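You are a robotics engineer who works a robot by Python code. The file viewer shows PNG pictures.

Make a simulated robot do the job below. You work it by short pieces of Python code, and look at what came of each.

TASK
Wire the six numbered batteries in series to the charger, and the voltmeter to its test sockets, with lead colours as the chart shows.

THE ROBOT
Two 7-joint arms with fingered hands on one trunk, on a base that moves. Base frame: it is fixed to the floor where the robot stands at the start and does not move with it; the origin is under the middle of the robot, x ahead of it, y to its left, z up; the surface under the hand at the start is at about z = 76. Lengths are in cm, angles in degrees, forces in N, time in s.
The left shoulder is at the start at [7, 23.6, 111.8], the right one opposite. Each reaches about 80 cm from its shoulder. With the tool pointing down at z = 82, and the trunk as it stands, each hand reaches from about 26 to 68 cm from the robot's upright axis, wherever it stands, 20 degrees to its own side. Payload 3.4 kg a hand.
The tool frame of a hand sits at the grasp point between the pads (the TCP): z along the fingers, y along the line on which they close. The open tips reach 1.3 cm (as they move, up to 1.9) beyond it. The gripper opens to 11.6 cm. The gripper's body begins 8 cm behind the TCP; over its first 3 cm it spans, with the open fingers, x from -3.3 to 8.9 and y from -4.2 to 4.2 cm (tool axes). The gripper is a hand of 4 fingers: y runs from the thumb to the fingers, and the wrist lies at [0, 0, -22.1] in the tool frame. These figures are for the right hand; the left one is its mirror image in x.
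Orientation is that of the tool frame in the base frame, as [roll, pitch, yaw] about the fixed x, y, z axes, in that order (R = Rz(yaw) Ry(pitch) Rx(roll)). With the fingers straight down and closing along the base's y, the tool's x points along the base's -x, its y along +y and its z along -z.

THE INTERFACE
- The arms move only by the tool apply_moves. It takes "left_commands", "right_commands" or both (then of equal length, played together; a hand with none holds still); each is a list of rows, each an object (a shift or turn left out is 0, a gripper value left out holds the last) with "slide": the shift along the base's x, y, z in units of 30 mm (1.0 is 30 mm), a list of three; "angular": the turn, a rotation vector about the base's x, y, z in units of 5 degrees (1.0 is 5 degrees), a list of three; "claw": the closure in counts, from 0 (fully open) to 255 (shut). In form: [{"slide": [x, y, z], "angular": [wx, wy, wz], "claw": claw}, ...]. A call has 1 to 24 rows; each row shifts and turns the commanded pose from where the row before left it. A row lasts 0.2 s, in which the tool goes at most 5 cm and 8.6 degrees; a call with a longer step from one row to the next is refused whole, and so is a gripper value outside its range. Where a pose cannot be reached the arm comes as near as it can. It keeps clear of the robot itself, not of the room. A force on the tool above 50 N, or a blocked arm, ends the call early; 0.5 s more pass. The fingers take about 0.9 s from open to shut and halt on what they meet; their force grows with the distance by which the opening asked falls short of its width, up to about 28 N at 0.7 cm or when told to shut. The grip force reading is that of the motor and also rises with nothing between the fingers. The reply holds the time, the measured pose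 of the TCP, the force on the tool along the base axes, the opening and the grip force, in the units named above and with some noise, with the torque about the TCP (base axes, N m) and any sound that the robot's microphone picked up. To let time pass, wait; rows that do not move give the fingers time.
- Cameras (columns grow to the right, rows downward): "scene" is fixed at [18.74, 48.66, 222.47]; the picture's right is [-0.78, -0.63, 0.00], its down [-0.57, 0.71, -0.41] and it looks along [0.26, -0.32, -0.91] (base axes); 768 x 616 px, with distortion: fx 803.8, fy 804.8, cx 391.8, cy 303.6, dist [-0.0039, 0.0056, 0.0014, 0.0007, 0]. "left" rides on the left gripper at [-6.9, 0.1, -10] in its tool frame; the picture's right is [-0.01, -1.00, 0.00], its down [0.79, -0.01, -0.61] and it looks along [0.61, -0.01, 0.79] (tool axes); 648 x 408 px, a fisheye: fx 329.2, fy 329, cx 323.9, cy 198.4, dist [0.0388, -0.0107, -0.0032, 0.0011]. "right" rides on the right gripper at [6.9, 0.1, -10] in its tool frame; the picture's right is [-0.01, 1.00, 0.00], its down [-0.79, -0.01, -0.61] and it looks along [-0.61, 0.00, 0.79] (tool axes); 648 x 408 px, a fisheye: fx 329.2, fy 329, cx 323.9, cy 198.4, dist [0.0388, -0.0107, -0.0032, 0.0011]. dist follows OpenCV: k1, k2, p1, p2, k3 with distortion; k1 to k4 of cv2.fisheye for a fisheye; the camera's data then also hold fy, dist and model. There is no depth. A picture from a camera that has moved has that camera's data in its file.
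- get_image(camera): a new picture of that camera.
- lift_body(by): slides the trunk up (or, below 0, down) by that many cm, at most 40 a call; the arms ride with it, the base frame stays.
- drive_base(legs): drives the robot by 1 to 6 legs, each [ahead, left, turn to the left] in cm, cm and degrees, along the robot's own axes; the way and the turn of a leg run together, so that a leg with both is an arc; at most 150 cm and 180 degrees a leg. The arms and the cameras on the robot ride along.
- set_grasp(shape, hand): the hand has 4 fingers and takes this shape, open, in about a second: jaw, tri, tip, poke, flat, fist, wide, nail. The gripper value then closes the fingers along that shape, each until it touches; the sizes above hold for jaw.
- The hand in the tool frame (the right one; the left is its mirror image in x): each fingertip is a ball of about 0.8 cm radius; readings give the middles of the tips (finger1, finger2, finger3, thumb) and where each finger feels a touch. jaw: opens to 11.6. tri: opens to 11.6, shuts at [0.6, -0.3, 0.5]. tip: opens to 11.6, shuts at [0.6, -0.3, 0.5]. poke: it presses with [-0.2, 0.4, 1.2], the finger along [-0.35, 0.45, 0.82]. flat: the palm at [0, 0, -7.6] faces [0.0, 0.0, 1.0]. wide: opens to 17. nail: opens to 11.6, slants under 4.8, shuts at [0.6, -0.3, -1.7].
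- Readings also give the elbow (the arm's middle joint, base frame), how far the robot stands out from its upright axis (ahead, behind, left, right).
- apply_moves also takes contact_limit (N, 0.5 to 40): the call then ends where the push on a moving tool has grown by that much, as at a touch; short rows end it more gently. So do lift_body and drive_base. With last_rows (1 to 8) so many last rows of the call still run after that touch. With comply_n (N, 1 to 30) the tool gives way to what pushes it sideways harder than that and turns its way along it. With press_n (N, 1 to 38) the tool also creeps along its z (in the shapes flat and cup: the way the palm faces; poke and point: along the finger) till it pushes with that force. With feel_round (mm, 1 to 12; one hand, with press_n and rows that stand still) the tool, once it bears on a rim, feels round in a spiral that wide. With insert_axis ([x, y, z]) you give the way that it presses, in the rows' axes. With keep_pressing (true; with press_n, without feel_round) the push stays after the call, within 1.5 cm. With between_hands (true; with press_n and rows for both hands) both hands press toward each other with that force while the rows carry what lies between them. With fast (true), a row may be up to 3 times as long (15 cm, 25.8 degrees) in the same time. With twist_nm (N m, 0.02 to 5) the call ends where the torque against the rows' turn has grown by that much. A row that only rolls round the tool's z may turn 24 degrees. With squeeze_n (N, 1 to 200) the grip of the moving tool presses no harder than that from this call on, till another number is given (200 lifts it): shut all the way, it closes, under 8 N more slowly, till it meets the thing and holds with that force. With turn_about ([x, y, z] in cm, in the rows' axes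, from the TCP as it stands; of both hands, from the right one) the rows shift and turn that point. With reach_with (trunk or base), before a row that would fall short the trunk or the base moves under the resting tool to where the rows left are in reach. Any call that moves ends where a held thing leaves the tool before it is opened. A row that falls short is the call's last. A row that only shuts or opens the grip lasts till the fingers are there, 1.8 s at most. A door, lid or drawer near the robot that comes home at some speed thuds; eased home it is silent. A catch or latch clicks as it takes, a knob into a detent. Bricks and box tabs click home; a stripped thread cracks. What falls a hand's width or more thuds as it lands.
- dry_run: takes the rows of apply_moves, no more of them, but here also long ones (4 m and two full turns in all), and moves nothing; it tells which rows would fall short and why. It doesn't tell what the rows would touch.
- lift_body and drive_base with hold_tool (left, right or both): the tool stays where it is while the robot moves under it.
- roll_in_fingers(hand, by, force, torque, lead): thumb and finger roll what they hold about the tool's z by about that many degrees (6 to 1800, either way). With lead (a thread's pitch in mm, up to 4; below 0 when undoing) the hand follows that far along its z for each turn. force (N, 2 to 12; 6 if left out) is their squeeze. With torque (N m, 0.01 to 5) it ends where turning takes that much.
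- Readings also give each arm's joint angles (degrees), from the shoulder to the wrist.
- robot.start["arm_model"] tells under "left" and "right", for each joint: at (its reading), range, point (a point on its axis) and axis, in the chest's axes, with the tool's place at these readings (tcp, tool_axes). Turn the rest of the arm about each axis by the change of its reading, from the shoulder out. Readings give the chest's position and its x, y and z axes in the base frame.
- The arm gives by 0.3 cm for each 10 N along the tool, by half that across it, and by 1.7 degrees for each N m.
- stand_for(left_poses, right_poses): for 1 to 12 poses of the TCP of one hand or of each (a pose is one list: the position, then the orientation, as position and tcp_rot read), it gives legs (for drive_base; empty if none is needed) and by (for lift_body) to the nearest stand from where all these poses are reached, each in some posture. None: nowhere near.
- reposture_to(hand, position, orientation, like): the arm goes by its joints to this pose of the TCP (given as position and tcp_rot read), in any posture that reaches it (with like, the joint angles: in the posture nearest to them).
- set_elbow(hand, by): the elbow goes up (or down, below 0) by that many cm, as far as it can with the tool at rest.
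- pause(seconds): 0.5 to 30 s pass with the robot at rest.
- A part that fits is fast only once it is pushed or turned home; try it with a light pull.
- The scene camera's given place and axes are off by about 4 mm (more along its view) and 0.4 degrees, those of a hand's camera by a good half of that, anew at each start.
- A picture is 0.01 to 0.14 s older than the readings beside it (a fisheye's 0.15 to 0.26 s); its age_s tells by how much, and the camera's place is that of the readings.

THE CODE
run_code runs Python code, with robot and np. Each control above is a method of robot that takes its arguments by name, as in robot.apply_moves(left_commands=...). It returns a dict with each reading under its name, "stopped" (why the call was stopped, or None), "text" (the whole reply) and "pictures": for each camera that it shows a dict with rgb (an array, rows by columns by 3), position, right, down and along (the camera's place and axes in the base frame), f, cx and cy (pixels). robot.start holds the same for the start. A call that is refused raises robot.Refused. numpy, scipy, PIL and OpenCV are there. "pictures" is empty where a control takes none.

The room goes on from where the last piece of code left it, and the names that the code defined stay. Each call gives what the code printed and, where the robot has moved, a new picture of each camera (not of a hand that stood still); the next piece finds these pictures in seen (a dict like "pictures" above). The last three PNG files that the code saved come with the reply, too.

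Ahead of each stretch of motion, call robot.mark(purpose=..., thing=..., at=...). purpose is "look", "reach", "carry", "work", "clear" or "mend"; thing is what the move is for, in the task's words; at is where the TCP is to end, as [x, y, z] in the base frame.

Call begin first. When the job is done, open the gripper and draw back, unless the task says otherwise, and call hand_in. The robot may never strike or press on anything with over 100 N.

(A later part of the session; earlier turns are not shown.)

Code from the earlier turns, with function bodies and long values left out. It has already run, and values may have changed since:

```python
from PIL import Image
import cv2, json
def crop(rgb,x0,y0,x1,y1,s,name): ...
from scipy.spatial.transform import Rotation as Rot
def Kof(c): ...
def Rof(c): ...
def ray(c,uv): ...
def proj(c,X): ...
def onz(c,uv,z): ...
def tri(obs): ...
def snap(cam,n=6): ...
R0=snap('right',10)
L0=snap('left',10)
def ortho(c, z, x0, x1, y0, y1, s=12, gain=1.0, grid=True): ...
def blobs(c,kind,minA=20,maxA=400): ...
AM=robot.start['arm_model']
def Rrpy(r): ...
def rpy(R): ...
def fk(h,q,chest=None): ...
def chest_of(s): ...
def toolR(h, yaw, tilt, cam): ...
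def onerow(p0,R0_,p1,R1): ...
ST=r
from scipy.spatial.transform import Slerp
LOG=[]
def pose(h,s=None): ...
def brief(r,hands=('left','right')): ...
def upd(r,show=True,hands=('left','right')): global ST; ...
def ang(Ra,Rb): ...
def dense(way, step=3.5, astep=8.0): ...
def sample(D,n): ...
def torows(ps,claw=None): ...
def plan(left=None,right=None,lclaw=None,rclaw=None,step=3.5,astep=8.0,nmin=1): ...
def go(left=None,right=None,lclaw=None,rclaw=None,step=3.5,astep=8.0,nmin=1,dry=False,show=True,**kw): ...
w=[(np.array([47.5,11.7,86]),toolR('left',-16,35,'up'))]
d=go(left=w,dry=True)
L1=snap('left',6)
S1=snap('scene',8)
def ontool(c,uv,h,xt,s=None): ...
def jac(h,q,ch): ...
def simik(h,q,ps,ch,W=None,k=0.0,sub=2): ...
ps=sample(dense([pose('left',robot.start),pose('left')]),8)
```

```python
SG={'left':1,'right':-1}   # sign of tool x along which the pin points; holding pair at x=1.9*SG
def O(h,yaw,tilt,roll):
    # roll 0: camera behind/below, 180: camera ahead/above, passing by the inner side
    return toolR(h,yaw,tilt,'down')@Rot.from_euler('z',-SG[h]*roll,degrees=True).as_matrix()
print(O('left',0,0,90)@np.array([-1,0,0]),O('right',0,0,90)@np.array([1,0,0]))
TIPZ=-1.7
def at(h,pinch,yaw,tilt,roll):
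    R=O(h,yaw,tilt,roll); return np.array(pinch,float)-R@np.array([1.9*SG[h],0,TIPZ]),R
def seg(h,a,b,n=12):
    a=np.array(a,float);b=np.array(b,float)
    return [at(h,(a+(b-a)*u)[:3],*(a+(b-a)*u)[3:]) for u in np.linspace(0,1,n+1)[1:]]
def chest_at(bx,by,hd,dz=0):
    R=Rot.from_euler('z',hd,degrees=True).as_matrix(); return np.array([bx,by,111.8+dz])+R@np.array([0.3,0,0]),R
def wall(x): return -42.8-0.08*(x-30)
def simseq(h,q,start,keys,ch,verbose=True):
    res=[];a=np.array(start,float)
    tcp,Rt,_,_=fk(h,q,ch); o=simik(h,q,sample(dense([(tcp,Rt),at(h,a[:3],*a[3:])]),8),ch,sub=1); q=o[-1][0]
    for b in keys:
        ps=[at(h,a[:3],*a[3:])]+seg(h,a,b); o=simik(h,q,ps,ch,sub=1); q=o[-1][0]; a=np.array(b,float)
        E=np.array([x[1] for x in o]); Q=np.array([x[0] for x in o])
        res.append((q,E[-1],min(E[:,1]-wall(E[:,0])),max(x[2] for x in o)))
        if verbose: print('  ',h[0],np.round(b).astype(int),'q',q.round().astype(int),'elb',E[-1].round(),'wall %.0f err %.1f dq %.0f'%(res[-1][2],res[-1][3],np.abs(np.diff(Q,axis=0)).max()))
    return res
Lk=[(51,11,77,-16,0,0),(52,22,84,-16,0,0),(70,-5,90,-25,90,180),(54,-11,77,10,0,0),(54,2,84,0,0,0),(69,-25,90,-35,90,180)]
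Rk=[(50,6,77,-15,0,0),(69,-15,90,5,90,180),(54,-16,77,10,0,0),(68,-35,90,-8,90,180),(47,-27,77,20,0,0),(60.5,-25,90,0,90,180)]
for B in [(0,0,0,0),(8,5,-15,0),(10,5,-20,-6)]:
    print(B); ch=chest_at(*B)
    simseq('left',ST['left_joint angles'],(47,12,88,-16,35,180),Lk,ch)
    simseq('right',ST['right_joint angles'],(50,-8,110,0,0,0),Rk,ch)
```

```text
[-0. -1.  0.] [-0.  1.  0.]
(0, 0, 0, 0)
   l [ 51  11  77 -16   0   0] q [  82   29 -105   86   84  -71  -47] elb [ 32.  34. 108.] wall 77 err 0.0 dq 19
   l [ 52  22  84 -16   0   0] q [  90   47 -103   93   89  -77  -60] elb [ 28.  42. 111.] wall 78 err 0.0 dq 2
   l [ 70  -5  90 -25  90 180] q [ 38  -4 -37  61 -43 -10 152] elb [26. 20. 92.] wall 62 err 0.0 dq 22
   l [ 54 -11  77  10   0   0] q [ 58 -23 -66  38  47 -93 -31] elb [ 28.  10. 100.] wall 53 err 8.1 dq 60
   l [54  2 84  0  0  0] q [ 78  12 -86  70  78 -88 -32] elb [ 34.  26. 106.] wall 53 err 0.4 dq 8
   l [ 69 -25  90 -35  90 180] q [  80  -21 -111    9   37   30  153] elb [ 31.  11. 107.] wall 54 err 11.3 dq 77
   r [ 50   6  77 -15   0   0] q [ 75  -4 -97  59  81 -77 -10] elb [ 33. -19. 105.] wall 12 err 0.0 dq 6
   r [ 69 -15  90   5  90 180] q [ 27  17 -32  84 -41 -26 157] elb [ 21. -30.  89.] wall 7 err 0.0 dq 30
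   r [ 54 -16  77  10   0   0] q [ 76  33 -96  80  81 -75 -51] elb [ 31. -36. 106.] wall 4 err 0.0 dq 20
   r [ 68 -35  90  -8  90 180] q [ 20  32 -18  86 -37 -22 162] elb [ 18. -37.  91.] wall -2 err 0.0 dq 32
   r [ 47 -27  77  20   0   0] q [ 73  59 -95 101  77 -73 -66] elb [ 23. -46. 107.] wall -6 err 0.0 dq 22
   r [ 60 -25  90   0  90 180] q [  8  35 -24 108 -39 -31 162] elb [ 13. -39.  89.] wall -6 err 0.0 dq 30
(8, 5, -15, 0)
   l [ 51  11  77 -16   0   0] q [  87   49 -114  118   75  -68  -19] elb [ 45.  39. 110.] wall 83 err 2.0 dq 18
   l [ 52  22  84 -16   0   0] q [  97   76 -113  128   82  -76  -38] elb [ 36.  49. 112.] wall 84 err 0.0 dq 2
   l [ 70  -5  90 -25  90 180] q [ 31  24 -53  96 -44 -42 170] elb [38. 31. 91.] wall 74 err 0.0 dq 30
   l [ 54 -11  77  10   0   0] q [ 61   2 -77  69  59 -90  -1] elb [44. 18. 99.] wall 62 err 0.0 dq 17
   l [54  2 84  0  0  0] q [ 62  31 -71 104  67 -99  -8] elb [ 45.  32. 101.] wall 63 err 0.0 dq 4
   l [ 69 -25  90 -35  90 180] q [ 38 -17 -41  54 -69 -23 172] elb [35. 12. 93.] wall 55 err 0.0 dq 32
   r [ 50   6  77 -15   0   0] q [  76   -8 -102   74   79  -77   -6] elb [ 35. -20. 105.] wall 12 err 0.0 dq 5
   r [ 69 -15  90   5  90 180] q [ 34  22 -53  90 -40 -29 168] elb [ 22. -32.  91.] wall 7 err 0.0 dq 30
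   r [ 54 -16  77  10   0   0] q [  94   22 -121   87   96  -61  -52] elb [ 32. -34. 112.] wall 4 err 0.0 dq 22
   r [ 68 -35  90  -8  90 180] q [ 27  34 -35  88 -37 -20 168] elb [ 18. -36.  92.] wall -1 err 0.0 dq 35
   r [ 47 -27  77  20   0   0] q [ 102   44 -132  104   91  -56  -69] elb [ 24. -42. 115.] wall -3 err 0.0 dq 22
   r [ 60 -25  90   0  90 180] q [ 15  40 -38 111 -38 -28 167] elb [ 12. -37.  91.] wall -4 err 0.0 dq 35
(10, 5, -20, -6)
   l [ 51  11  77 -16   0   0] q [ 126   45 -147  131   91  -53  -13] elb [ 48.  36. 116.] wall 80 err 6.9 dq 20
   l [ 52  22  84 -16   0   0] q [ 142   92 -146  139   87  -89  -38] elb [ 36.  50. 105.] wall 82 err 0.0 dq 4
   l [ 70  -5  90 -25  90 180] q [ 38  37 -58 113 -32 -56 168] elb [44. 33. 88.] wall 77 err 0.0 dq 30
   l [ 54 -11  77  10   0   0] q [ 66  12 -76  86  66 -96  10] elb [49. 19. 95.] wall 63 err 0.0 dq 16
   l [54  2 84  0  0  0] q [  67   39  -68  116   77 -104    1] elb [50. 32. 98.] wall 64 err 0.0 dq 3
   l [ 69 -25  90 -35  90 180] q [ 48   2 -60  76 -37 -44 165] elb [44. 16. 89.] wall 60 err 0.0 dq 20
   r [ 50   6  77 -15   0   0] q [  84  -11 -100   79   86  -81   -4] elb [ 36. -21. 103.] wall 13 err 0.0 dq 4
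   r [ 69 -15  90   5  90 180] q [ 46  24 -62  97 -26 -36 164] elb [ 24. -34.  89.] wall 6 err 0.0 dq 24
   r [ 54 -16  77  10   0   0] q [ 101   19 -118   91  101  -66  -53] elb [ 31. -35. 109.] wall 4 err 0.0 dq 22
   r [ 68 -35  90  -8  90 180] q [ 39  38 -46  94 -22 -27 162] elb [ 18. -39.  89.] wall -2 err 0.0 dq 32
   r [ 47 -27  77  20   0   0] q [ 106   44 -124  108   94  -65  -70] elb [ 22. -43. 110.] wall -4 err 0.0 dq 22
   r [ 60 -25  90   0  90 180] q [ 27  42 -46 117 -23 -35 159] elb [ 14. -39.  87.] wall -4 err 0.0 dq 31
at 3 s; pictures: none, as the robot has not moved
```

```python
def elbowshift(h,q,ch,dz):
    q=np.array(q,float); lim=np.array(AM[h]['range']); tcp0,R0_,pts,_=fk(h,q,ch); z0=pts[3][2]
    for i in range(200):
        tcp,Rt,pts,J=jac(h,q,ch)
        if abs(pts[3][2]-z0)>=abs(dz): break
        n=np.linalg.svd(J)[2][-1]; d=fk(h,q+n*0.5,ch)[2][3][2]-pts[3][2]
        if abs(d)<1e-3: break
        qn=q+n*np.sign(d*dz)*1.5
        for it in range(2):
            tcp,Rt,pts,J=jac(h,qn,ch); e=np.r_[(tcp0-tcp)/100,Rot.from_matrix(R0_@Rt.T).as_rotvec()]; qn=qn+np.degrees(np.linalg.pinv(J)@e)
        if (qn<lim[:,0]).any() or (qn>lim[:,1]).any(): break
        q=qn
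    return q
Lk=[(51,11,77,-16,0,0),(54,20,84,-16,0,0),(70,-5,90,-28,90,180),(54,-11,77,10,0,0),(54,2,84,0,0,0),(69,-25,90,-38,90,180)]
Rk=[(50,6,77,-15,0,0),(69,-15,90,0,90,180),(54,-16,77,10,0,0),(68,-35,90,-12,90,180),(47,-27,77,20,0,0),(60.5,-25,90,-5,90,180)]
for B in [(5,14,-15,0),(10,12,-25,0),(12,12,-28,5)]:
    print(B); ch=chest_at(*B)
    ql=simik('left',ST['left_joint angles'],sample(dense([fk('left',ST['left_joint angles'],ch)[:2],at('left',(52,12,88),-16,35,180)]),8),ch)[-1][0]
    simseq('left',ql,(52,12,88,-16,35,180),Lk,ch)
    qr=simik('right',ST['right_joint angles'],sample(dense([fk('right',ST['right_joint angles'],ch)[:2],at('right',(50,-4,86),-15,0,0)]),8),ch)[-1][0]
    qr=elbowshift('right',qr,ch,-8)
    simseq('right',qr,(50,-4,86,-15,0,0),Rk,ch)
```

```text
(5, 14, -15, 0)
   l [ 51  11  77 -16   0   0] q [  82   31 -107  100   80  -71  -20] elb [ 45.  40. 108.] wall 84 err 0.0 dq 18
   l [ 54  20  84 -16   0   0] q [  91   50 -104  110   86  -77  -31] elb [ 42.  48. 111.] wall 85 err 0.0 dq 2
   l [ 70  -5  90 -28  90 180] q [ 35   3 -46  73 -51 -30 166] elb [35. 30. 91.] wall 73 err 0.0 dq 30
   l [ 54 -11  77  10   0   0] q [ 60 -23 -75   9  56 -89 -14] elb [ 35.  17. 100.] wall 60 err 17.7 dq 57
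   l [54  2 84  0  0  0] q [  81  -23 -146   10  140  -75  -42] elb [ 38.  17. 106.] wall 60 err 12.8 dq 85
   l [ 69 -25  90 -38  90 180] q [  83  -23 -146    8  116  -72  118] elb [ 38.  17. 106.] wall 60 err 30.6 dq 57
   r [ 50   6  77 -15   0   0] q [ 57   5 -76  79  56 -93 -21] elb [ 28. -17.  97.] wall 19 err 0.0 dq 2
   r [ 69 -15  90   0  90 180] q [ 26  11 -25  81 -15 -14 125] elb [ 18. -18.  89.] wall 20 err 0.0 dq 14
   r [ 54 -16  77  10   0   0] q [  82   31 -105   76   88  -70  -69] elb [ 26. -29. 108.] wall 11 err 0.0 dq 20
   r [ 68 -35  90 -12  90 180] q [ 33  26 -22  69 -21  -7 144] elb [ 18. -26.  92.] wall 8 err 0.0 dq 20
   r [ 47 -27  77  20   0   0] q [ 106   44 -140   88  106  -52  -91] elb [ 21. -33. 115.] wall 6 err 0.0 dq 38
   r [ 60 -25  90  -5  90 180] q [ 16  37 -27  99 -30 -18 159] elb [ 10. -28.  91.] wall 5 err 0.0 dq 36
(10, 12, -25, 0)
   l [ 51  11  77 -16   0   0] q [ 66  53 -93 122  66 -80  -9] elb [ 50.  41. 104.] wall 86 err 0.0 dq 17
   l [ 54  20  84 -16   0   0] q [ 72  76 -87 132  77 -82 -24] elb [ 45.  50. 109.] wall 86 err 0.0 dq 2
   l [ 70  -5  90 -28  90 180] q [ 20  19 -41 100 -47 -42 161] elb [40. 32. 88.] wall 76 err 0.0 dq 28
   l [ 54 -11  77  10   0   0] q [ 51  -1 -61  68  43 -97   0] elb [45. 18. 96.] wall 62 err 0.0 dq 17
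   l [54  2 84  0  0  0] q [  45   25  -53  107   53 -111   -4] elb [48. 31. 95.] wall 63 err 0.0 dq 4
   l [ 69 -25  90 -38  90 180] q [ 37 -18 -32  53 -76 -23 172] elb [38. 14. 93.] wall 58 err 0.0 dq 31
   r [ 50   6  77 -15   0   0] q [ 57  -5 -83  79  56 -93 -19] elb [ 29. -17.  97.] wall 18 err 0.0 dq 2
   r [ 69 -15  90   0  90 180] q [ 25   5 -35  84 -19 -15 127] elb [ 19. -19.  88.] wall 19 err 0.0 dq 14
   r [ 54 -16  77  10   0   0] q [  87   20 -112   79   91  -67  -65] elb [ 27. -30. 109.] wall 9 err 0.0 dq 21
   r [ 68 -35  90 -12  90 180] q [ 34  21 -31  73 -24 -10 147] elb [ 18. -27.  92.] wall 6 err 0.0 dq 20
   r [ 47 -27  77  20   0   0] q [ 105   33 -138   92  105  -51  -87] elb [ 22. -35. 116.] wall 4 err 0.0 dq 40
   r [ 60 -25  90  -5  90 180] q [ 20  32 -38 102 -30 -20 156] elb [ 10. -29.  90.] wall 3 err 0.0 dq 31
(12, 12, -28, 5)
   l [ 51  11  77 -16   0   0] q [ 55  54 -92 122  56 -76  -6] elb [ 52.  41. 106.] wall 85 err 0.0 dq 17
   l [ 54  20  84 -16   0   0] q [ 60  79 -87 135  67 -76 -20] elb [ 48.  49. 113.] wall 86 err 0.0 dq 2
   l [ 70  -5  90 -28  90 180] q [  9  16 -35  99 -62 -37 168] elb [38. 32. 91.] wall 75 err 0.0 dq 32
   l [ 54 -11  77  10   0   0] q [ 39  -2 -53  70  30 -96  -2] elb [44. 18. 97.] wall 62 err 0.0 dq 19
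   l [54  2 84  0  0  0] q [  30   23  -46  110   40 -112   -8] elb [46. 30. 95.] wall 63 err 0.0 dq 4
   l [ 69 -25  90 -38  90 180] q [ 28 -20 -24  59 -87 -21 172] elb [37. 14. 96.] wall 57 err 2.0 dq 28
   r [ 50   6  77 -15   0   0] q [ 52  -7 -87  76  51 -88 -21] elb [ 29. -17. 100.] wall 18 err 0.0 dq 2
   r [ 69 -15  90   0  90 180] q [ 20   1 -33  78 -27  -6 129] elb [ 18. -17.  92.] wall 20 err 0.0 dq 14
   r [ 54 -16  77  10   0   0] q [  88   12 -126   75   99  -55  -67] elb [ 30. -28. 114.] wall 10 err 0.0 dq 24
   r [ 68 -35  90 -12  90 180] q [ 29  12 -24  67 -39   0 150] elb [ 19. -24.  95.] wall 7 err 0.0 dq 26
   r [ 47 -27  77  20   0   0] q [  99   27 -141   88  104  -44  -87] elb [ 24. -34. 119.] wall 5 err 0.0 dq 51
   r [ 60 -25  90  -5  90 180] q [ 12  23 -32  96 -38 -10 153] elb [ 10. -24.  92.] wall 4 err 0.0 dq 33
at 3 s; pictures: none, as the robot has not moved
```

```python
def ss(u,a,b):
    t=np.clip((u-a)/(b-a),0,1); return 0.5*t+0.5*t*t*(3-2*t)
def trans(h,a,b,n=24,zarc=0):
    a=np.array(a,float);b=np.array(b,float);out=[]
    up=b[4]>a[4]
    for u in np.linspace(0,1,n+1)[1:]:
        v=a+(b-a)*u
        if abs(b[4]-a[4])>45:
            v[5]=a[5]+(b[5]-a[5])*(ss(u,0,0.75) if up else ss(u,0.25,1))
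            v[4]=a[4]+(b[4]-a[4])*(ss(u,0.3,1) if up else ss(u,0,0.7))
        v[2]+=zarc*np.sin(np.pi*u)
        out.append(at(h,v[:3],*v[3:]))
    return out
def simseq(h,q,start,keys,ch,verbose=True):
    res=[];a=np.array(start,float)
    for b in keys:
        ps=[at(h,a[:3],*a[3:])]+trans(h,a,b); o=simik(h,q,ps,ch,sub=1); q=o[-1][0]; a=np.array(b,float)
        E=np.array([x[1] for x in o]); Q=np.array([x[0] for x in o])
        res.append((q,E[-1],min(E[:,1]-wall(E[:,0])),max(x[2] for x in o)))
        if verbose: print('  ',h[0],np.round(b).astype(int),'q',q.round().astype(int),'elb',E[-1].round(),'zmin %.0f wall %.0f err %.1f dq %.0f'%(E[:,2].min(),res[-1][2],res[-1][3],np.abs(np.diff(Q,axis=0)).max()))
    return res
def settle(h,q,ch,a):
    return simik(h,q,sample(dense([fk(h,q,ch)[:2],at(h,a[:3],*a[3:])]),10),ch)[-1][0]
Lk=[(51,11,77,-16,0,0),(54,20,84,-16,0,0),(69,-25.4,88,-35,90,180),(54,-11,77,10,0,0),(54,2,84,0,0,0),(70,-5,88,-25,90,180)]
Rk=[(50,6,77,-15,0,0),(68,-35,88,-15,90,180),(54,-16,77,10,0,0),(69,-15,88,0,90,180),(47,-27,77,20,0,0),(60.5,-25,88,-5,90,180)]
for B in [(12,12,-25,-3),(14,14,-35,-3),(16,12,-25,3)]:
    print(B); ch=chest_at(*B)
    ql=settle('left',ST['left_joint angles'],ch,(52,12,88,-16,35,180))
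    simseq('left',ql,(52,12,88,-16,35,180),Lk,ch)
    qr=elbowshift('right',settle('right',ST['right_joint angles'],ch,(50,-4,86,-15,0,0)),ch,-8)
    simseq('right',qr,(50,-4,86,-15,0,0),Rk,ch)
```

```text
(12, 12, -25, -3)
   l [ 51  11  77 -16   0   0] q [ 68  54 -91 128  68 -83  -5] elb [ 52.  41. 102.] zmin 98 wall 85 err 1.8 dq 9
   l [ 54  20  84 -16   0   0] q [ 75  78 -85 138  81 -86 -21] elb [ 47.  50. 107.] zmin 102 wall 86 err 0.0 dq 1
   l [ 69 -25  88 -35  90 180] q [ 39 -15 -44  56 -66 -35 172] elb [41. 15. 90.] zmin 90 wall 58 err 0.0 dq 21
   l [ 54 -11  77  10   0   0] q [  47   -3  -55   75   37 -105    1] elb [46. 18. 92.] zmin 89 wall 53 err 0.0 dq 11
   l [54  2 84  0  0  0] q [  48   25  -54  111   58 -115    2] elb [51. 30. 93.] zmin 90 wall 63 err 0.0 dq 2
   l [ 70  -5  88 -25  90 180] q [ 30  26 -56 104 -45 -57 170] elb [45. 33. 87.] zmin 87 wall 70 err 0.0 dq 10
   r [ 50   6  77 -15   0   0] q [ 60  -2 -83  88  60 -96 -13] elb [ 32. -19.  96.] zmin 96 wall 16 err 0.0 dq 1
   r [ 68 -35  88 -15  90 180] q [ 29  22 -28  82 -23 -15 143] elb [ 18. -27.  87.] zmin 87 wall 13 err 0.0 dq 11
   r [ 54 -16  77  10   0   0] q [ 74  28 -89  88  76 -83 -63] elb [ 26. -32. 102.] zmin 88 wall 7 err 0.0 dq 13
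   r [ 69 -15  88   0  90 180] q [ 31  17 -48  91 -32 -23 154] elb [ 20. -24.  87.] zmin 87 wall 11 err 0.0 dq 14
   r [ 47 -27  77  20   0   0] q [  82   50 -100  100   82  -75  -84] elb [ 18. -38. 105.] zmin 88 wall 4 err 0.0 dq 14
   r [ 60 -25  88  -5  90 180] q [ 24  42 -46 108 -36 -26 172] elb [ 11. -32.  90.] zmin 90 wall 3 err 0.0 dq 14
(14, 14, -35, -3)
   l [ 51  11  77 -16   0   0] q [ 101   56 -128  137   72  -66   12] elb [ 60.  37. 110.] zmin 95 wall 81 err 5.7 dq 9
   l [ 54  20  84 -16   0   0] q [ 134   88 -146  144   81  -82  -15] elb [ 52.  50. 109.] zmin 109 wall 83 err 2.1 dq 4
   l [ 69 -25  88 -35  90 180] q [ 40  -1 -52  70 -54 -48 171] elb [47. 16. 89.] zmin 89 wall 61 err 0.7 dq 39
   l [ 54 -11  77  10   0   0] q [  40    3  -47   86   33 -110    6] elb [49. 18. 89.] zmin 88 wall 54 err 0.0 dq 10
   l [54  2 84  0  0  0] q [  44   34  -51  121   61 -115   12] elb [56. 30. 93.] zmin 89 wall 63 err 0.0 dq 2
   l [ 70  -5  88 -25  90 180] q [ 22  33 -50 113 -47 -65 170] elb [50. 34. 87.] zmin 87 wall 71 err 0.0 dq 10
   r [ 50   6  77 -15   0   0] q [ 60  -8 -85  85  60 -96 -19] elb [ 29. -17.  96.] zmin 96 wall 18 err 0.0 dq 1
   r [ 68 -35  88 -15  90 180] q [ 37  12 -33  71  -9  -9 127] elb [ 18. -23.  89.] zmin 88 wall 17 err 0.0 dq 11
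   r [ 54 -16  77  10   0   0] q [ 76  17 -92  80  78 -82 -70] elb [ 25. -29. 102.] zmin 89 wall 11 err 0.0 dq 14
   r [ 69 -15  88   0  90 180] q [ 33   8 -49  84 -22 -16 141] elb [ 19. -20.  87.] zmin 87 wall 14 err 0.0 dq 14
   r [ 47 -27  77  20   0   0] q [  86   37 -105   91   86  -73  -91] elb [ 17. -35. 106.] zmin 88 wall 7 err 0.0 dq 15
   r [ 60 -25  88  -5  90 180] q [ 29  32 -49 101 -27 -18 158] elb [ 10. -28.  89.] zmin 89 wall 6 err 0.0 dq 14
(16, 12, -25, 3)
   l [ 51  11  77 -16   0   0] q [  70   48 -107  128   59  -74    5] elb [ 57.  39. 107.] zmin 99 wall 84 err 2.6 dq 9
   l [ 54  20  84 -16   0   0] q [  79   76 -105  142   68  -77  -12] elb [ 51.  50. 112.] zmin 107 wall 85 err 0.0 dq 1
   l [ 69 -25  88 -35  90 180] q [ 26 -17 -40  64 -79 -33 172] elb [40. 16. 93.] zmin 93 wall 60 err 2.4 dq 27
   l [ 54 -11  77  10   0   0] q [ 40  -4 -60  75  33 -99   4] elb [47. 19. 95.] zmin 93 wall 54 err 1.2 dq 11
   l [54  2 84  0  0  0] q [  33   21  -52  114   43 -115   -1] elb [50. 30. 94.] zmin 94 wall 63 err 0.0 dq 2
   l [ 70  -5  88 -25  90 180] q [ 10  14 -44 101 -65 -46 169] elb [40. 32. 89.] zmin 89 wall 69 err 0.0 dq 10
   r [ 50   6  77 -15   0   0] q [ 53   2 -89  92  53 -91 -10] elb [ 33. -20.  98.] zmin 98 wall 15 err 0.0 dq 1
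   r [ 68 -35  88 -15  90 180] q [ 17  18 -19  83 -33  -7 145] elb [ 18. -24.  90.] zmin 90 wall 14 err 0.0 dq 10
   r [ 54 -16  77  10   0   0] q [ 71  32 -98  94  72 -74 -59] elb [ 28. -33. 107.] zmin 91 wall 7 err 0.0 dq 14
   r [ 69 -15  88   0  90 180] q [ 17  17 -42  93 -49 -16 162] elb [ 19. -22.  90.] zmin 90 wall 10 err 0.0 dq 14
   r [ 47 -27  77  20   0   0] q [  82   53 -112  104   78  -64  -81] elb [ 20. -39. 111.] zmin 91 wall 4 err 0.0 dq 15
   r [ 60 -25  88  -5  90 180] q [  3  33 -30 107 -52 -14 172] elb [ 10. -27.  91.] zmin 91 wall 3 err 0.0 dq 15
at 3 s; pictures: none, as the robot has not moved
```

```python
import time
def rod(a,t):
    x,y,z=a;c=np.cos(t);s=np.sin(t);C=1-c
    return np.array([[c+x*x*C,x*y*C-z*s,x*z*C+y*s],[y*x*C+z*s,c+y*y*C,y*z*C-x*s],[z*x*C-y*s,z*y*C+x*s,c+z*z*C]])
_M={h:dict(P=np.array(AM[h]['point']),A=np.array(AM[h]['axis'])/np.linalg.norm(AM[h]['axis'],axis=1)[:,None],at=np.array(AM[h]['at']),tcp=np.array(AM[h]['tcp']),T=Rot.from_matrix(np.array(AM[h]['tool_axes']).T).as_matrix(),lim=np.array(AM[h]['range'])) for h in AM}
def fk(h,q,chest=None):
    m=_M[h]; R,t=(np.eye(3),np.zeros(3)) if chest is None else (chest[1],chest[0]); pts=np.empty((7,3)); axs=np.empty((7,3)); d=np.radians(np.array(q)-m['at'])
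    for i in range(7):
        p=m['P'][i]; pts[i]=R@p+t; axs[i]=R@m['A'][i]; R=R@rod(m['A'][i],d[i]); t=pts[i]-R@p
    return R@m['tcp']+t,R@m['T'],pts,axs
def rv(R):
    v=np.array([R[2,1]-R[1,2],R[0,2]-R[2,0],R[1,0]-R[0,1]])/2; s=np.linalg.norm(v); c=(np.trace(R)-1)/2
    if s<1e-6: return v if c>0 else Rot.from_matrix(R).as_rotvec()
    return v/s*np.arctan2(s,c)
def solve(h,q,pt,Rt_,ch,n=30):
    q=np.array(q,float)
    for it in range(n):
        tcp,Rt,pts,J=jac(h,q,ch); e=np.r_[(pt-tcp)/100,rv(Rt_@Rt.T)]
        if np.abs(e).max()<1e-4: return q
        dq=J.T@np.linalg.solve(J@J.T+1e-5*np.eye(6),e); q=q+np.degrees(dq*min(1,0.5/np.abs(dq).max()))
    return None
def wrap(h,q):
    mid=_M[h]['lim'].mean(1); return (q-mid+180)%360-180+mid
def margin(h,q):
    l=_M[h]['lim']; return np.minimum(q-l[:,0],l[:,1]-q).min()
def ik_all(h,pt,Rt_,ch):
    out=[]
    for seed in ([60,20,-70,80,60,-60,0],[40,10,-40,70,-60,-30,150],[60,20,-70,80,110,40,0],[60,20,-70,80,60,-60,150]):
        q=solve(h,seed,pt,Rt_,ch,60)
        if q is not None and wrap(h,q)[3]>0: break
    if q is None: return np.zeros((0,7))
    for sg in (1,-1):
        qq=q.copy(); prev=None
        for i in range(45):
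            n=np.linalg.svd(jac(h,qq,ch)[3])[2][-1]; n=n*sg*np.sign(n[2]) if prev is None else n*np.sign(n@prev); prev=n
            qq=solve(h,qq+n*8,pt,Rt_,ch,8)
            if qq is None: break
            f=qq.copy(); f[4]+=180; f[5]*=-1; f[6]+=180
            out+= [wrap(h,qq),wrap(h,f)]
    out=np.array([x for x in out if margin(h,x)>0]).reshape(-1,7)
    return out
def best(h,key,ch,k=1):
    pt,Rt_=at(h,key[:3],*key[3:]); S=ik_all(h,pt,Rt_,ch); res=[]
    for q in S:
        E=fk(h,q,ch)[2][3]; res.append((min(margin(h,q),25,(E[1]-wall(E[0])-7)*3,(E[2]-83)*4),q,E))
    res.sort(key=lambda x:-x[0]); return res
t=time.time()
keys={'left':[(51,11,77,-16,0,0),(54,-11,77,10,0,0),(69,-25.4,88,-35,90,180),(70,-5,88,-25,90,180)],'right':[(50,6,77,-15,0,0),(54,-16,77,10,0,0),(68,-35,88,-15,90,180),(69,-15,88,0,90,180),(47,-27,77,20,0,0),(52,-32,77,0,0,0)]}
for B in [(12,12,-25,0),(12,9,-30,0),(10,10,-30,0),(8,10,-25,0)]:
    ch=chest_at(*B); print(B)
    for h in keys:
        for k in keys[h]:
            r_=best(h,k,ch)
            print('  ',h[0],k,'none' if not r_ else ('%.0f'%r_[0][0],r_[0][1].round().astype(int).tolist(),r_[0][2].round().tolist(),sum(x[0]>10 for x in r_)))
print(time.time()-t)
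```

```text
(12, 12, -25, 0)
   l (51, 11, 77, -16, 0, 0) ('18', [94, 46, -124, 126, 73, -63, 2], [55.0, 38.0, 112.0], np.int64(19))
   l (54, -11, 77, 10, 0, 0) ('25', [66, 4, -85, 72, 66, -85, 12], [51.0, 19.0, 101.0], np.int64(20))
   l (69, -25.4, 88, -35, 90, 180) ('16', [61, -7, -89, 50, 142, 51, 19], [47.0, 15.0, 99.0], np.int64(28))
   l (70, -5, 88, -25, 90, 180) ('25', [27, 25, -55, 100, 130, 54, -6], [44.0, 33.0, 90.0], np.int64(27))
   r (50, 6, 77, -15, 0, 0) ('21', [66, -2, -93, 85, 67, -86, -11], [33.0, -19.0, 101.0], np.int64(17))
   r (54, -16, 77, 10, 0, 0) ('19', [53, 23, -66, 86, 56, -94, -71], [24.0, -29.0, 97.0], np.int64(36))
   r (68, -35, 88, -15, 90, 180) ('25', [26, 17, -23, 77, -28, -10, 142], [18.0, -25.0, 89.0], np.int64(39))
   r (69, -15, 88, 0, 90, 180) ('25', [31, 18, -51, 87, 136, 22, -12], [20.0, -25.0, 90.0], np.int64(54))
   r (47, -27, 77, 20, 0, 0) ('12', [30, 33, -36, 97, 44, -103, -100], [15.0, -31.0, 92.0], np.int64(2))
   r (52, -32, 77, 0, 0, 0) ('14', [41, 28, -37, 79, 44, -100, -89], [20.0, -30.0, 94.0], np.int64(8))
(12, 9, -30, 0)
   l (51, 11, 77, -16, 0, 0) ('10', [102, 58, -135, 134, 69, -61, 3], [55.0, 37.0, 113.0], np.int64(23))
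   l (54, -11, 77, 10, 0, 0) ('25', [64, 19, -84, 87, 66, -87, 18], [54.0, 19.0, 100.0], np.int64(29))
   l (69, -25.4, 88, -35, 90, 180) ('25', [39, 4, -57, 70, 125, 45, -2], [46.0, 16.0, 92.0], np.int64(25))
   l (70, -5, 88, -25, 90, 180) ('25', [18, 35, -49, 110, 130, 56, -5], [45.0, 33.0, 90.0], np.int64(29))
   r (50, 6, 77, -15, 0, 0) ('9', [58, -14, -88, 75, 57, -91, -17], [30.0, -18.0, 98.0], np.int64(0))
   r (54, -16, 77, 10, 0, 0) ('19', [96, 6, -126, 79, 105, -57, -64], [30.0, -29.0, 113.0], np.int64(38))
   r (68, -35, 88, -15, 90, 180) ('25', [29, 9, -28, 74, -34, -11, 145], [18.0, -25.0, 89.0], np.int64(32))
   r (69, -15, 88, 0, 90, 180) ('25', [31, 7, -52, 81, 135, 20, -17], [19.0, -24.0, 89.0], np.int64(47))
   r (47, -27, 77, 20, 0, 0) ('10', [34, 24, -41, 94, -140, 105, 80], [16.0, -31.0, 92.0], np.int64(0))
   r (52, -32, 77, 0, 0, 0) ('13', [41, 17, -37, 75, -144, 102, 90], [20.0, -30.0, 93.0], np.int64(6))
(10, 10, -30, 0)
   l (51, 11, 77, -16, 0, 0) ('15', [98, 58, -129, 129, 71, -63, -2], [53.0, 38.0, 112.0], np.int64(25))
   l (54, -11, 77, 10, 0, 0) ('25', [65, 17, -83, 81, 67, -86, 14], [52.0, 19.0, 101.0], np.int64(20))
   l (69, -25.4, 88, -35, 90, 180) ('25', [46, 3, -63, 63, 128, 45, 5], [45.0, 16.0, 94.0], np.int64(27))
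   l (70, -5, 88, -25, 90, 180) ('25', [21, 33, -48, 105, 131, 53, -5], [44.0, 33.0, 90.0], np.int64(30))
   r (50, 6, 77, -15, 0, 0) ('8', [59, -15, -87, 70, 58, -90, -21], [28.0, -17.0, 99.0], np.int64(0))
   r (54, -16, 77, 10, 0, 0) ('22', [92, 6, -122, 72, 103, -61, -68], [28.0, -28.0, 111.0], np.int64(39))
   r (68, -35, 88, -15, 90, 180) ('25', [32, 2, -20, 66, -14, -6, 117], [19.0, -23.0, 90.0], np.int64(41))
   r (69, -15, 88, 0, 90, 180) ('25', [32, 3, -47, 74, 135, 15, -21], [19.0, -21.0, 90.0], np.int64(49))
   r (47, -27, 77, 20, 0, 0) ('11', [39, 24, -44, 88, 43, -102, -100], [15.0, -31.0, 93.0], np.int64(4))
   r (52, -32, 77, 0, 0, 0) ('17', [47, 16, -41, 67, 39, -98, -91], [20.0, -29.0, 95.0], np.int64(14))
(8, 10, -25, 0)
   l (51, 11, 77, -16, 0, 0) ('23', [94, 52, -124, 121, 76, -63, -9], [50.0, 38.0, 112.0], np.int64(25))
   l (54, -11, 77, 10, 0, 0) ('25', [61, 7, -75, 70, 59, -90, 4], [47.0, 19.0, 99.0], np.int64(21))
   l (69, -25.4, 88, -35, 90, 180) ('20', [62, -3, -88, 48, 141, 46, 22], [44.0, 14.0, 99.0], np.int64(31))
   l (70, -5, 88, -25, 90, 180) ('25', [25, 25, -47, 96, 130, 46, -8], [40.0, 32.0, 89.0], np.int64(32))
   r (50, 6, 77, -15, 0, 0) ('12', [68, -11, -93, 70, 69, -84, -18], [30.0, -17.0, 102.0], np.int64(10))
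   r (54, -16, 77, 10, 0, 0) ('22', [56, 13, -66, 72, -125, 93, 106], [24.0, -28.0, 98.0], np.int64(40))
   r (68, -35, 88, -15, 90, 180) ('25', [30, 2, -12, 66, 4, -6, 94], [19.0, -22.0, 90.0], np.int64(39))
   r (69, -15, 88, 0, 90, 180) ('25', [31, 5, -43, 75, 135, 16, -21], [19.0, -22.0, 90.0], np.int64(49))
   r (47, -27, 77, 20, 0, 0) ('11', [35, 25, -37, 89, 40, -104, -101], [15.0, -30.0, 92.0], np.int64(2))
   r (52, -32, 77, 0, 0, 0) ('15', [44, 17, -34, 68, -145, 100, 88], [20.0, -29.0, 95.0], np.int64(12))
1.8464763164520264
at 3 s; pictures: none, as the robot has not moved
```

```python
def cl(w): return int(round(np.clip(255*(1-w/11.6),0,255)))
def qnow(h): return np.array(ST[h+'_joint angles'],float)
def check(h,ps,q=None,ch=None,lab=''):
    ch=ch or chest_of(ST); q=qnow(h) if q is None else q
    off=ps[0][0]-fk(h,q,ch)[0]; off=off if np.linalg.norm(off)<1.5 else 0*off
    o=simik(h,q,[(p-off,R) for p,R in ps],ch,sub=1); E=np.array([x[1] for x in o]); Q=np.array([q]+[x[0] for x in o])
    W=np.array([fk(h,x,ch)[2][5] for x in Q])
    print(lab,h,'q',Q[-1].round().astype(int),'elb',E[-1].round(),'elb zmin %.0f wall(elb,wrist) %.1f %.1f wrist zmin %.0f margin %.0f err %.1f dq %.0f'%(E[:,2].min(),min(E[:,1]-wall(E[:,0])),min(W[:,1]-wall(W[:,0])),W[:,2].min(),min(margin(h,x) for x in Q[1:]),max(x[2] for x in o),np.abs(np.diff(Q,axis=0)).max()))
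    return Q[-1]
wl=trans('left',(48.7,11.3,88,-16,35,180),(35,30,90,9,0,0),12)
wl=[at('left',np.array([46,12,88.])+(np.array([35,30,90.])-[46,12,88])*u,-16+25*u,35*(1-u),180*(1-u)) for u in np.linspace(0,1,9)[1:]]
wr=[at('right',(41,11,90),10,0,0)]
out,pp,n=plan(wl,wr)
for h in pp: check(h,pp[h])
print(min(np.linalg.norm(a[0][:2]-b[0][:2]) for a,b in zip(pp['left'],pp['right'])))
d=go(wl,wr,dry=True)
```

```text
left q [ 87  88 -90 137  88 -88 -32] elb [ 11.  51. 112.] elb zmin 106 wall(elb,wrist) 86.1 58.2 wrist zmin 104 margin 6 err 0.0 dq 10
 right q [ 89  -3 -91  84  89 -89 -13] elb [ 34. -20. 111.] elb zmin 111 wall(elb,wrist) 12.7 35.9 wrist zmin 110 margin 1 err 0.0 dq 2
17.934582993345117
21 rows; every row is in reach
left fingertips at the last pose, as now bent (base frame): [[31.6, 26.9, 87.9], [35.4, 27.4, 87.9], [34.6, 32.4, 87.8], [30.8, 31.9, 87.8]]
right fingertips at the last pose, as now bent (base frame): [[35.9, 16.9, 87.8], [39.6, 17.5, 87.8], [41.9, 4.5, 87.8], [38.2, 3.9, 87.8]]
at 3 s; pictures: scene
```

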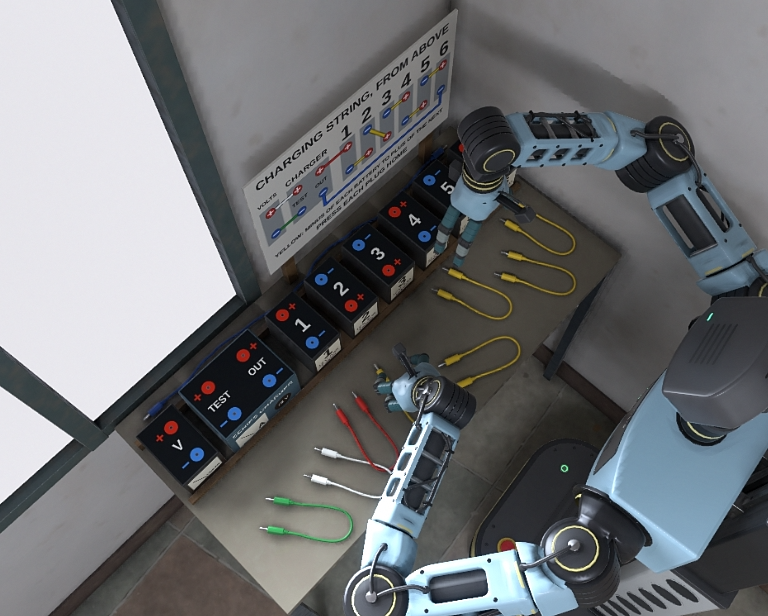

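```python
robot.mark(purpose='reach',thing='yellow lead for batteries 5 and 6',at=[48.5,6,88])
upd(robot.set_grasp(shape='nail',hand='left'),False); upd(robot.set_grasp(shape='nail',hand='right'),False)
r=go(wl,wr,lclaw=cl(2.4),rclaw=cl(2.4))
SA=snap('scene',4); LA=snap('left',4); RA=snap('right',4); VIEWS=[('right',R0,robot.start),('left',L0,robot.start),('left',L1,LOG[0]),('left',LA,LOG[-1]),('right',RA,LOG[-1])]
```

```text
t 10.9 stopped: None
  left p [33.27, 29.55, 88.49] rot [-180.0, 0.1, 8.6] F [0.3, -0.7, 0.0] T [-0.01, 0.01, -0.03] w 2.43 gf 0.2
     q [81.2, 87.0, -83.8, 136.9, 87.7, -88.6, -31.5] elb [11.17, 50.87, 111.64] tips [[-1.9, 1.95, -1.7], [1.86, 1.94, -1.69], [1.91, -1.98, -1.8], [-1.9, -2.03, -1.68]]
  right p [38.98, 10.59, 88.37] rot [179.9, 0.3, -169.8] F [0.8, -0.1, 0.0] T [0.03, -0.01, 0.0] w 2.34 gf 0.0
     q [95.3, -2.4, -97.3, 85.1, 95.6, -82.8, -13.3] elb [34.14, -19.61, 114.36] tips [[1.9, 1.98, -1.69], [-1.91, 1.97, -1.71], [-1.93, -1.99, -1.67], [1.9, -1.97, -1.69]]
    left joints allow a turn about the tool's z of: [140.0, -200.0]
    right joints allow a turn about the tool's z of: [190.0, -150.0]
    stands out: [43.0, 26.3, 57.5, 28.9]
    chest position: [0.25, 0.24, 111.94]
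at 11 s; pictures: scene, right, left
```

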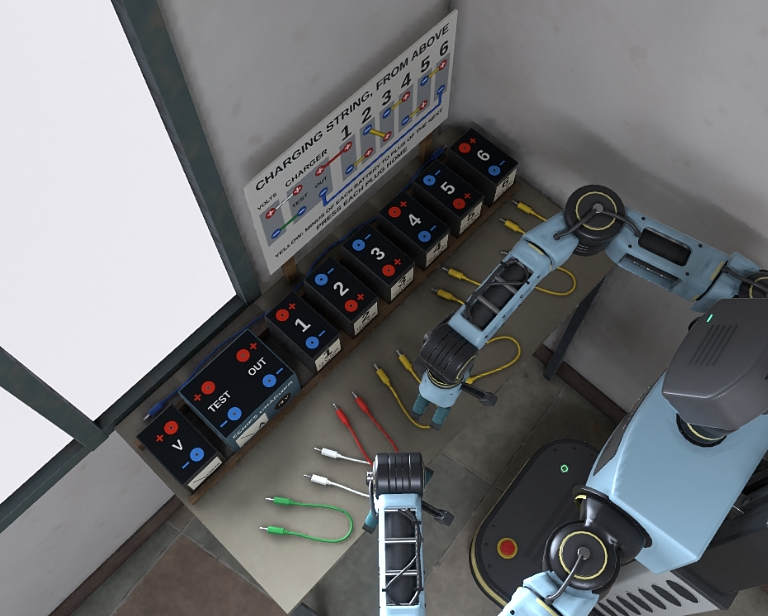

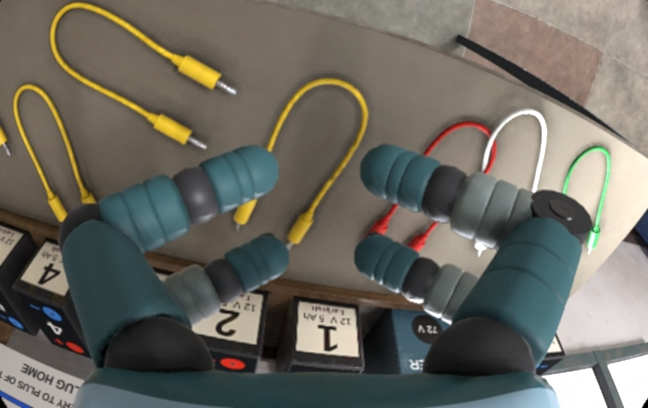

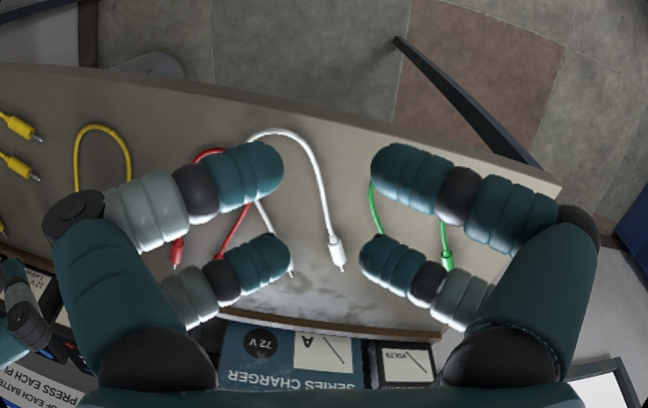

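```python
print(blobs(SA,'r'),blobs(SA,'b'))
crop(RA['rgb'],180,120,470,320,4,'a.png')
robot.mark(purpose='reach',thing='yellow lead for batteries 5 and 6',at=[48.7,3.3,88.4])
r=upd(robot.drive_base(legs=[[6.7,11.8,-25]])); print(r['robot x, y, heading'])
```

```text
[(507.2, 547.3, 13.3, 14.1), (170.6, 427.3, 12.4, 13.8), (207.6, 387.2, 12.3, 13.8), (242.6, 355.1, 12.0, 13.2), (281.9, 314.6, 11.3, 12.5), (350.8, 305.3, 11.2, 12.3), (388.1, 270.0, 10.6, 12.2), (394.3, 211.5, 9.4, 11.4), (458.6, 203.3, 9.4, 11.3), (464.2, 147.4, 9.2, 10.5)] [(196.5, 454.1, 12.6, 14.0), (234.1, 413.2, 12.2, 13.6), (268.9, 380.2, 12.1, 13.3), (311.9, 342.3, 11.2, 12.5), (320.9, 278.9, 10.4, 12.4), (358.1, 244.6, 10.3, 11.7), (424.0, 236.0, 10.1, 11.5), (428.8, 179.7, 9.2, 11.1), (494.0, 170.0, 8.6, 10.7)]
t 12.7 stopped: None
  left p [51.59, 23.22, 88.52] rot [-179.9, 0.1, -16.3] F [0.8, -0.1, 0.2] T [-0.01, 0.01, -0.01] w 2.43 gf 0.0
     q [81.3, 87.0, -83.7, 137.1, 87.7, -88.7, -31.4] elb [40.88, 51.54, 111.4] tips [[-1.9, 1.95, -1.7], [1.86, 1.94, -1.69], [1.91, -1.98, -1.8], [-1.9, -2.03, -1.68]]
  right p [48.89, 3.5, 88.46] rot [179.9, 0.2, 165.4] F [0.8, 0.3, 0.3] T [0.01, 0.01, 0.0] w 2.34 gf 0.0
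     q [95.3, -2.3, -97.3, 85.3, 95.6, -82.8, -13.2] elb [32.03, -21.83, 114.28] tips [[1.9, 1.98, -1.69], [-1.91, 1.97, -1.71], [-1.93, -1.99, -1.67], [1.9, -1.97, -1.69]]
    stands out: [43.0, 26.3, 57.4, 29.0]
    chest position: [9.44, 10.28, 112.0]
[9.21, 10.28, -24.9]
at 13 s; pictures: scene, right, left, a.png
```

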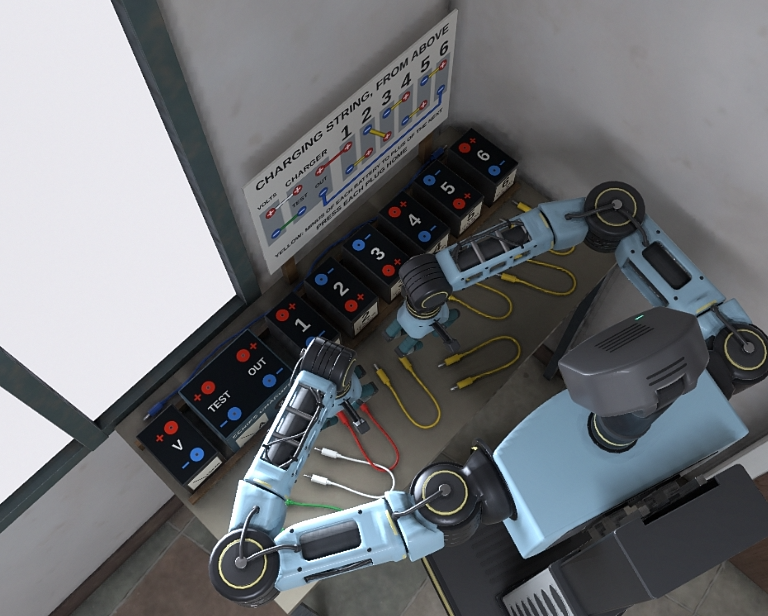

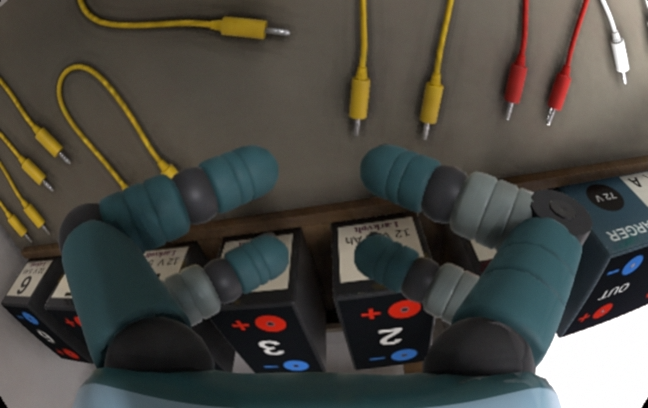

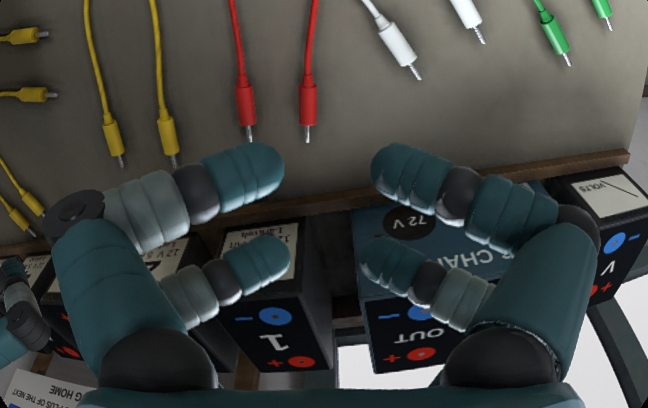

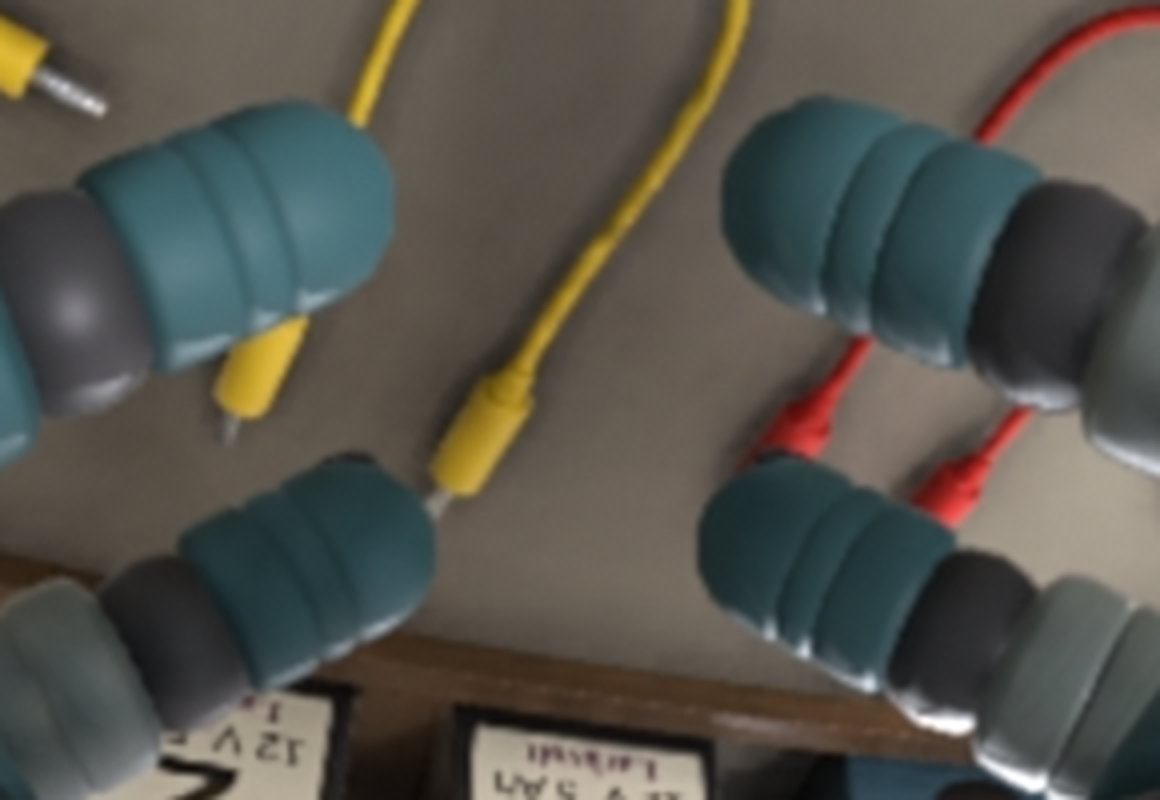

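```python
SB=snap('scene',4); LB=snap('left',5); RB=snap('right',5)
SOCK={'V+':[72.94,43.3,85],'T+':[73,34,86],'O+':[72.3,25.6,86],'1+':[72,15,86],'2+':[63.3,5.4,86],'3+':[62.4,-4.6,86],'4+':[69.4,-15.3,86],'5+':[60.8,-24.7,86],'6+':[67.9,-35.3,86],
'V-':[66.2,43.7,85],'T-':[65.9,34.4,86],'O-':[65.2,26,86],'1-':[64.1,15.6,86],'2-':[71.2,4.8,86],'3-':[70.3,-5.3,86],'4-':[61.5,-14.6,86],'5-':[68.6,-25.3,86],'6-':[59.9,-34.7,86]}
SOCK={k:np.array(v,float) for k,v in SOCK.items()}
def patch(c,X,half=2.2,s=30):
    g=(np.arange(int(2*half*s))+0.5)/s-half; A,B=np.meshgrid(g,g)
    uv=proj(c,np.c_[X[0]-B.ravel(),X[1]-A.ravel(),np.full(A.size,X[2])]).astype(np.float32)
    return cv2.remap(c['rgb'],uv[:,0].reshape(A.shape),uv[:,1].reshape(A.shape),cv2.INTER_CUBIC),g
def findsock(c,k,minfrac=0.62,X=None,dbg=False):
    X=SOCK[k] if X is None else X
    if (X-c['position'])@c['along']<2: return None
    uv=proj(c,X); H,W=c['rgb'].shape[:2]
    if not(4<uv[0]<W-4 and 4<uv[1]<H-4): return None
    im,g=patch(c,X); im=im.astype(float); r_,g_,b_=im[...,0],im[...,1],im[...,2]
    f=(r_-np.maximum(g_,b_)) if k[1]=='+' else (b_-r_)*((b_-g_)>0.2*(b_-r_))
    top=np.percentile(f,93)
    if top<35: return None
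    m=(f>0.5*top).astype(np.uint8); cs,_=cv2.findContours(m,cv2.RETR_EXTERNAL,cv2.CHAIN_APPROX_NONE)
    if not cs: return None
    kk=max(cs,key=cv2.contourArea)[:,0,:]; P_=np.c_[g[kk[:,0]],g[kk[:,1]]]
    if len(P_)<60: return None
    rng=np.random.default_rng(0); bst=None
    for i in range(150):
        a=P_[rng.choice(len(P_),3,replace=False)]
        try: s_=np.linalg.solve(np.c_[2*a,np.ones(3)],(a**2).sum(1))
        except: continue
        rr=np.sqrt(max(s_[2]+s_[0]**2+s_[1]**2,0))
        if not 0.95<rr<1.4: continue
        inl=np.abs(np.hypot(*(P_-s_[:2]).T)-rr)<0.05
        if bst is None or inl.sum()>bst.sum(): bst=inl
    if bst is None: return None
    a=P_[bst]; s_=np.linalg.lstsq(np.c_[2*a,np.ones(len(a))],(a**2).sum(1),rcond=None)[0]; rr=np.sqrt(s_[2]+s_[0]**2+s_[1]**2)
    frac=len(np.unique((np.arctan2(*(a-s_[:2]).T)*36/(2*np.pi)//1)))/36
    if frac<minfrac: return None
    Xc=np.array([X[0]-s_[1],X[1]-s_[0],X[2]])
    return proj(c,Xc),Xc,rr,frac
VIEWS=[('scene',SA),('right',R0),('right',RA),('right',RB),('left',LB),('left',LA),('left',L1)]
OBS=[]
def addobs(cam,c,minfrac=0.7,keys=None):
    for k in (keys or SOCK):
        f=findsock(cor(cam,c),k,minfrac)
        if f: OBS.append((cam,{a:b for a,b in c.items() if a!='rgb'},k,f[0])); print(cam,k,f[1],'r %.2f frac %.2f'%f[2:])
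COR={'scene':np.zeros(6),'left':np.zeros(6),'right':np.zeros(6)}
def cor(cam,c,x=None):
    x=COR[cam] if x is None else x; R=Rof(c); c=dict(c); c['position']=np.array(c['position'])+x[:3]@R
    R2=Rot.from_rotvec(np.radians(x[3:])).as_matrix()@R; c['right'],c['down'],c['along']=R2; return c
for cam,c in VIEWS: addobs(cam,c)
Image.fromarray(ortho(RB,76.6,44,58,2,24,60,1.4)).save('a.png')
Image.fromarray(ortho(LB,76.6,44,58,2,24,60,1.4)).save('b.png')
```

```text
scene V+ [73.15 42.89 85.  ] r 1.19 frac 1.00
scene T+ [72.81 33.63 86.  ] r 1.20 frac 1.00
scene O+ [72.13 25.28 86.  ] r 1.20 frac 1.00
scene 1+ [71.91 14.89 86.  ] r 1.20 frac 1.00
scene 2+ [63.2   5.45 86.  ] r 1.19 frac 1.00
scene 3+ [62.37 -4.64 86.  ] r 1.19 frac 1.00
scene 4+ [ 69.49 -15.39  86.  ] r 1.20 frac 1.00
scene 5+ [ 60.74 -24.85  86.  ] r 1.20 frac 1.00
scene 6+ [ 67.8 -36.2  86. ] r 1.20 frac 1.00
scene V- [66.24 43.47 85.  ] r 1.20 frac 1.00
scene T- [65.85 34.2  86.  ] r 1.21 frac 1.00
scene O- [65.18 25.86 86.  ] r 1.22 frac 1.00
scene 1- [64.   15.54 86.  ] r 1.20 frac 1.00
scene 2- [71.1   4.81 86.  ] r 1.21 frac 1.00
scene 3- [70.3  -5.29 86.  ] r 1.21 frac 1.00
scene 4- [ 61.56 -14.73  86.  ] r 1.22 frac 1.00
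scene 5- [ 68.67 -25.5   86.  ] r 1.23 frac 1.00
scene 6- [ 59.86 -35.53  86.  ] r 1.21 frac 1.00
right V+ [73.15 42.28 85.  ] r 1.20 frac 0.78
right 2+ [63.19  5.32 86.  ] r 1.20 frac 1.00
right 3+ [62.38 -4.59 86.  ] r 1.19 frac 1.00
right 4+ [ 69.38 -15.15  86.  ] r 1.21 frac 1.00
right 5+ [ 60.76 -24.41  86.  ] r 1.20 frac 1.00
right V- [66.31 42.76 85.  ] r 1.26 frac 0.75
right T- [66.16 34.74 86.  ] r 1.29 frac 0.86
right 2- [71.01  4.67 86.  ] r 1.22 frac 1.00
right 3- [70.19 -5.24 86.  ] r 1.22 frac 1.00
right 4- [ 61.57 -14.5   86.  ] r 1.21 frac 1.00
right 5- [ 68.56 -25.07  86.  ] r 1.22 frac 1.00
right 2+ [61.81  5.92 86.  ] r 1.15 frac 0.72
right 4+ [ 68.1  -14.15  86.  ] r 1.08 frac 0.78
right 4- [ 60.36 -13.43  86.  ] r 1.06 frac 0.81
right 2+ [61.98  5.57 86.  ] r 1.12 frac 0.83
right 3+ [61.23 -3.94 86.  ] r 1.15 frac 0.89
right O- [65.19 26.49 86.  ] r 1.27 frac 0.78
right 2- [69.57  4.96 86.  ] r 1.15 frac 0.72
right 3- [68.85 -4.62 86.  ] r 1.15 frac 0.75
left O+ [72.94 26.17 86.  ] r 1.26 frac 1.00
left 1+ [70.93 15.86 86.  ] r 1.16 frac 1.00
left V- [65.56 43.63 85.  ] r 1.18 frac 1.00
left 1- [63.24 16.52 86.  ] r 1.17 frac 1.00
left 3- [68.99 -4.17 86.  ] r 1.09 frac 0.81
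at 13 s; pictures: a.png, b.png
```

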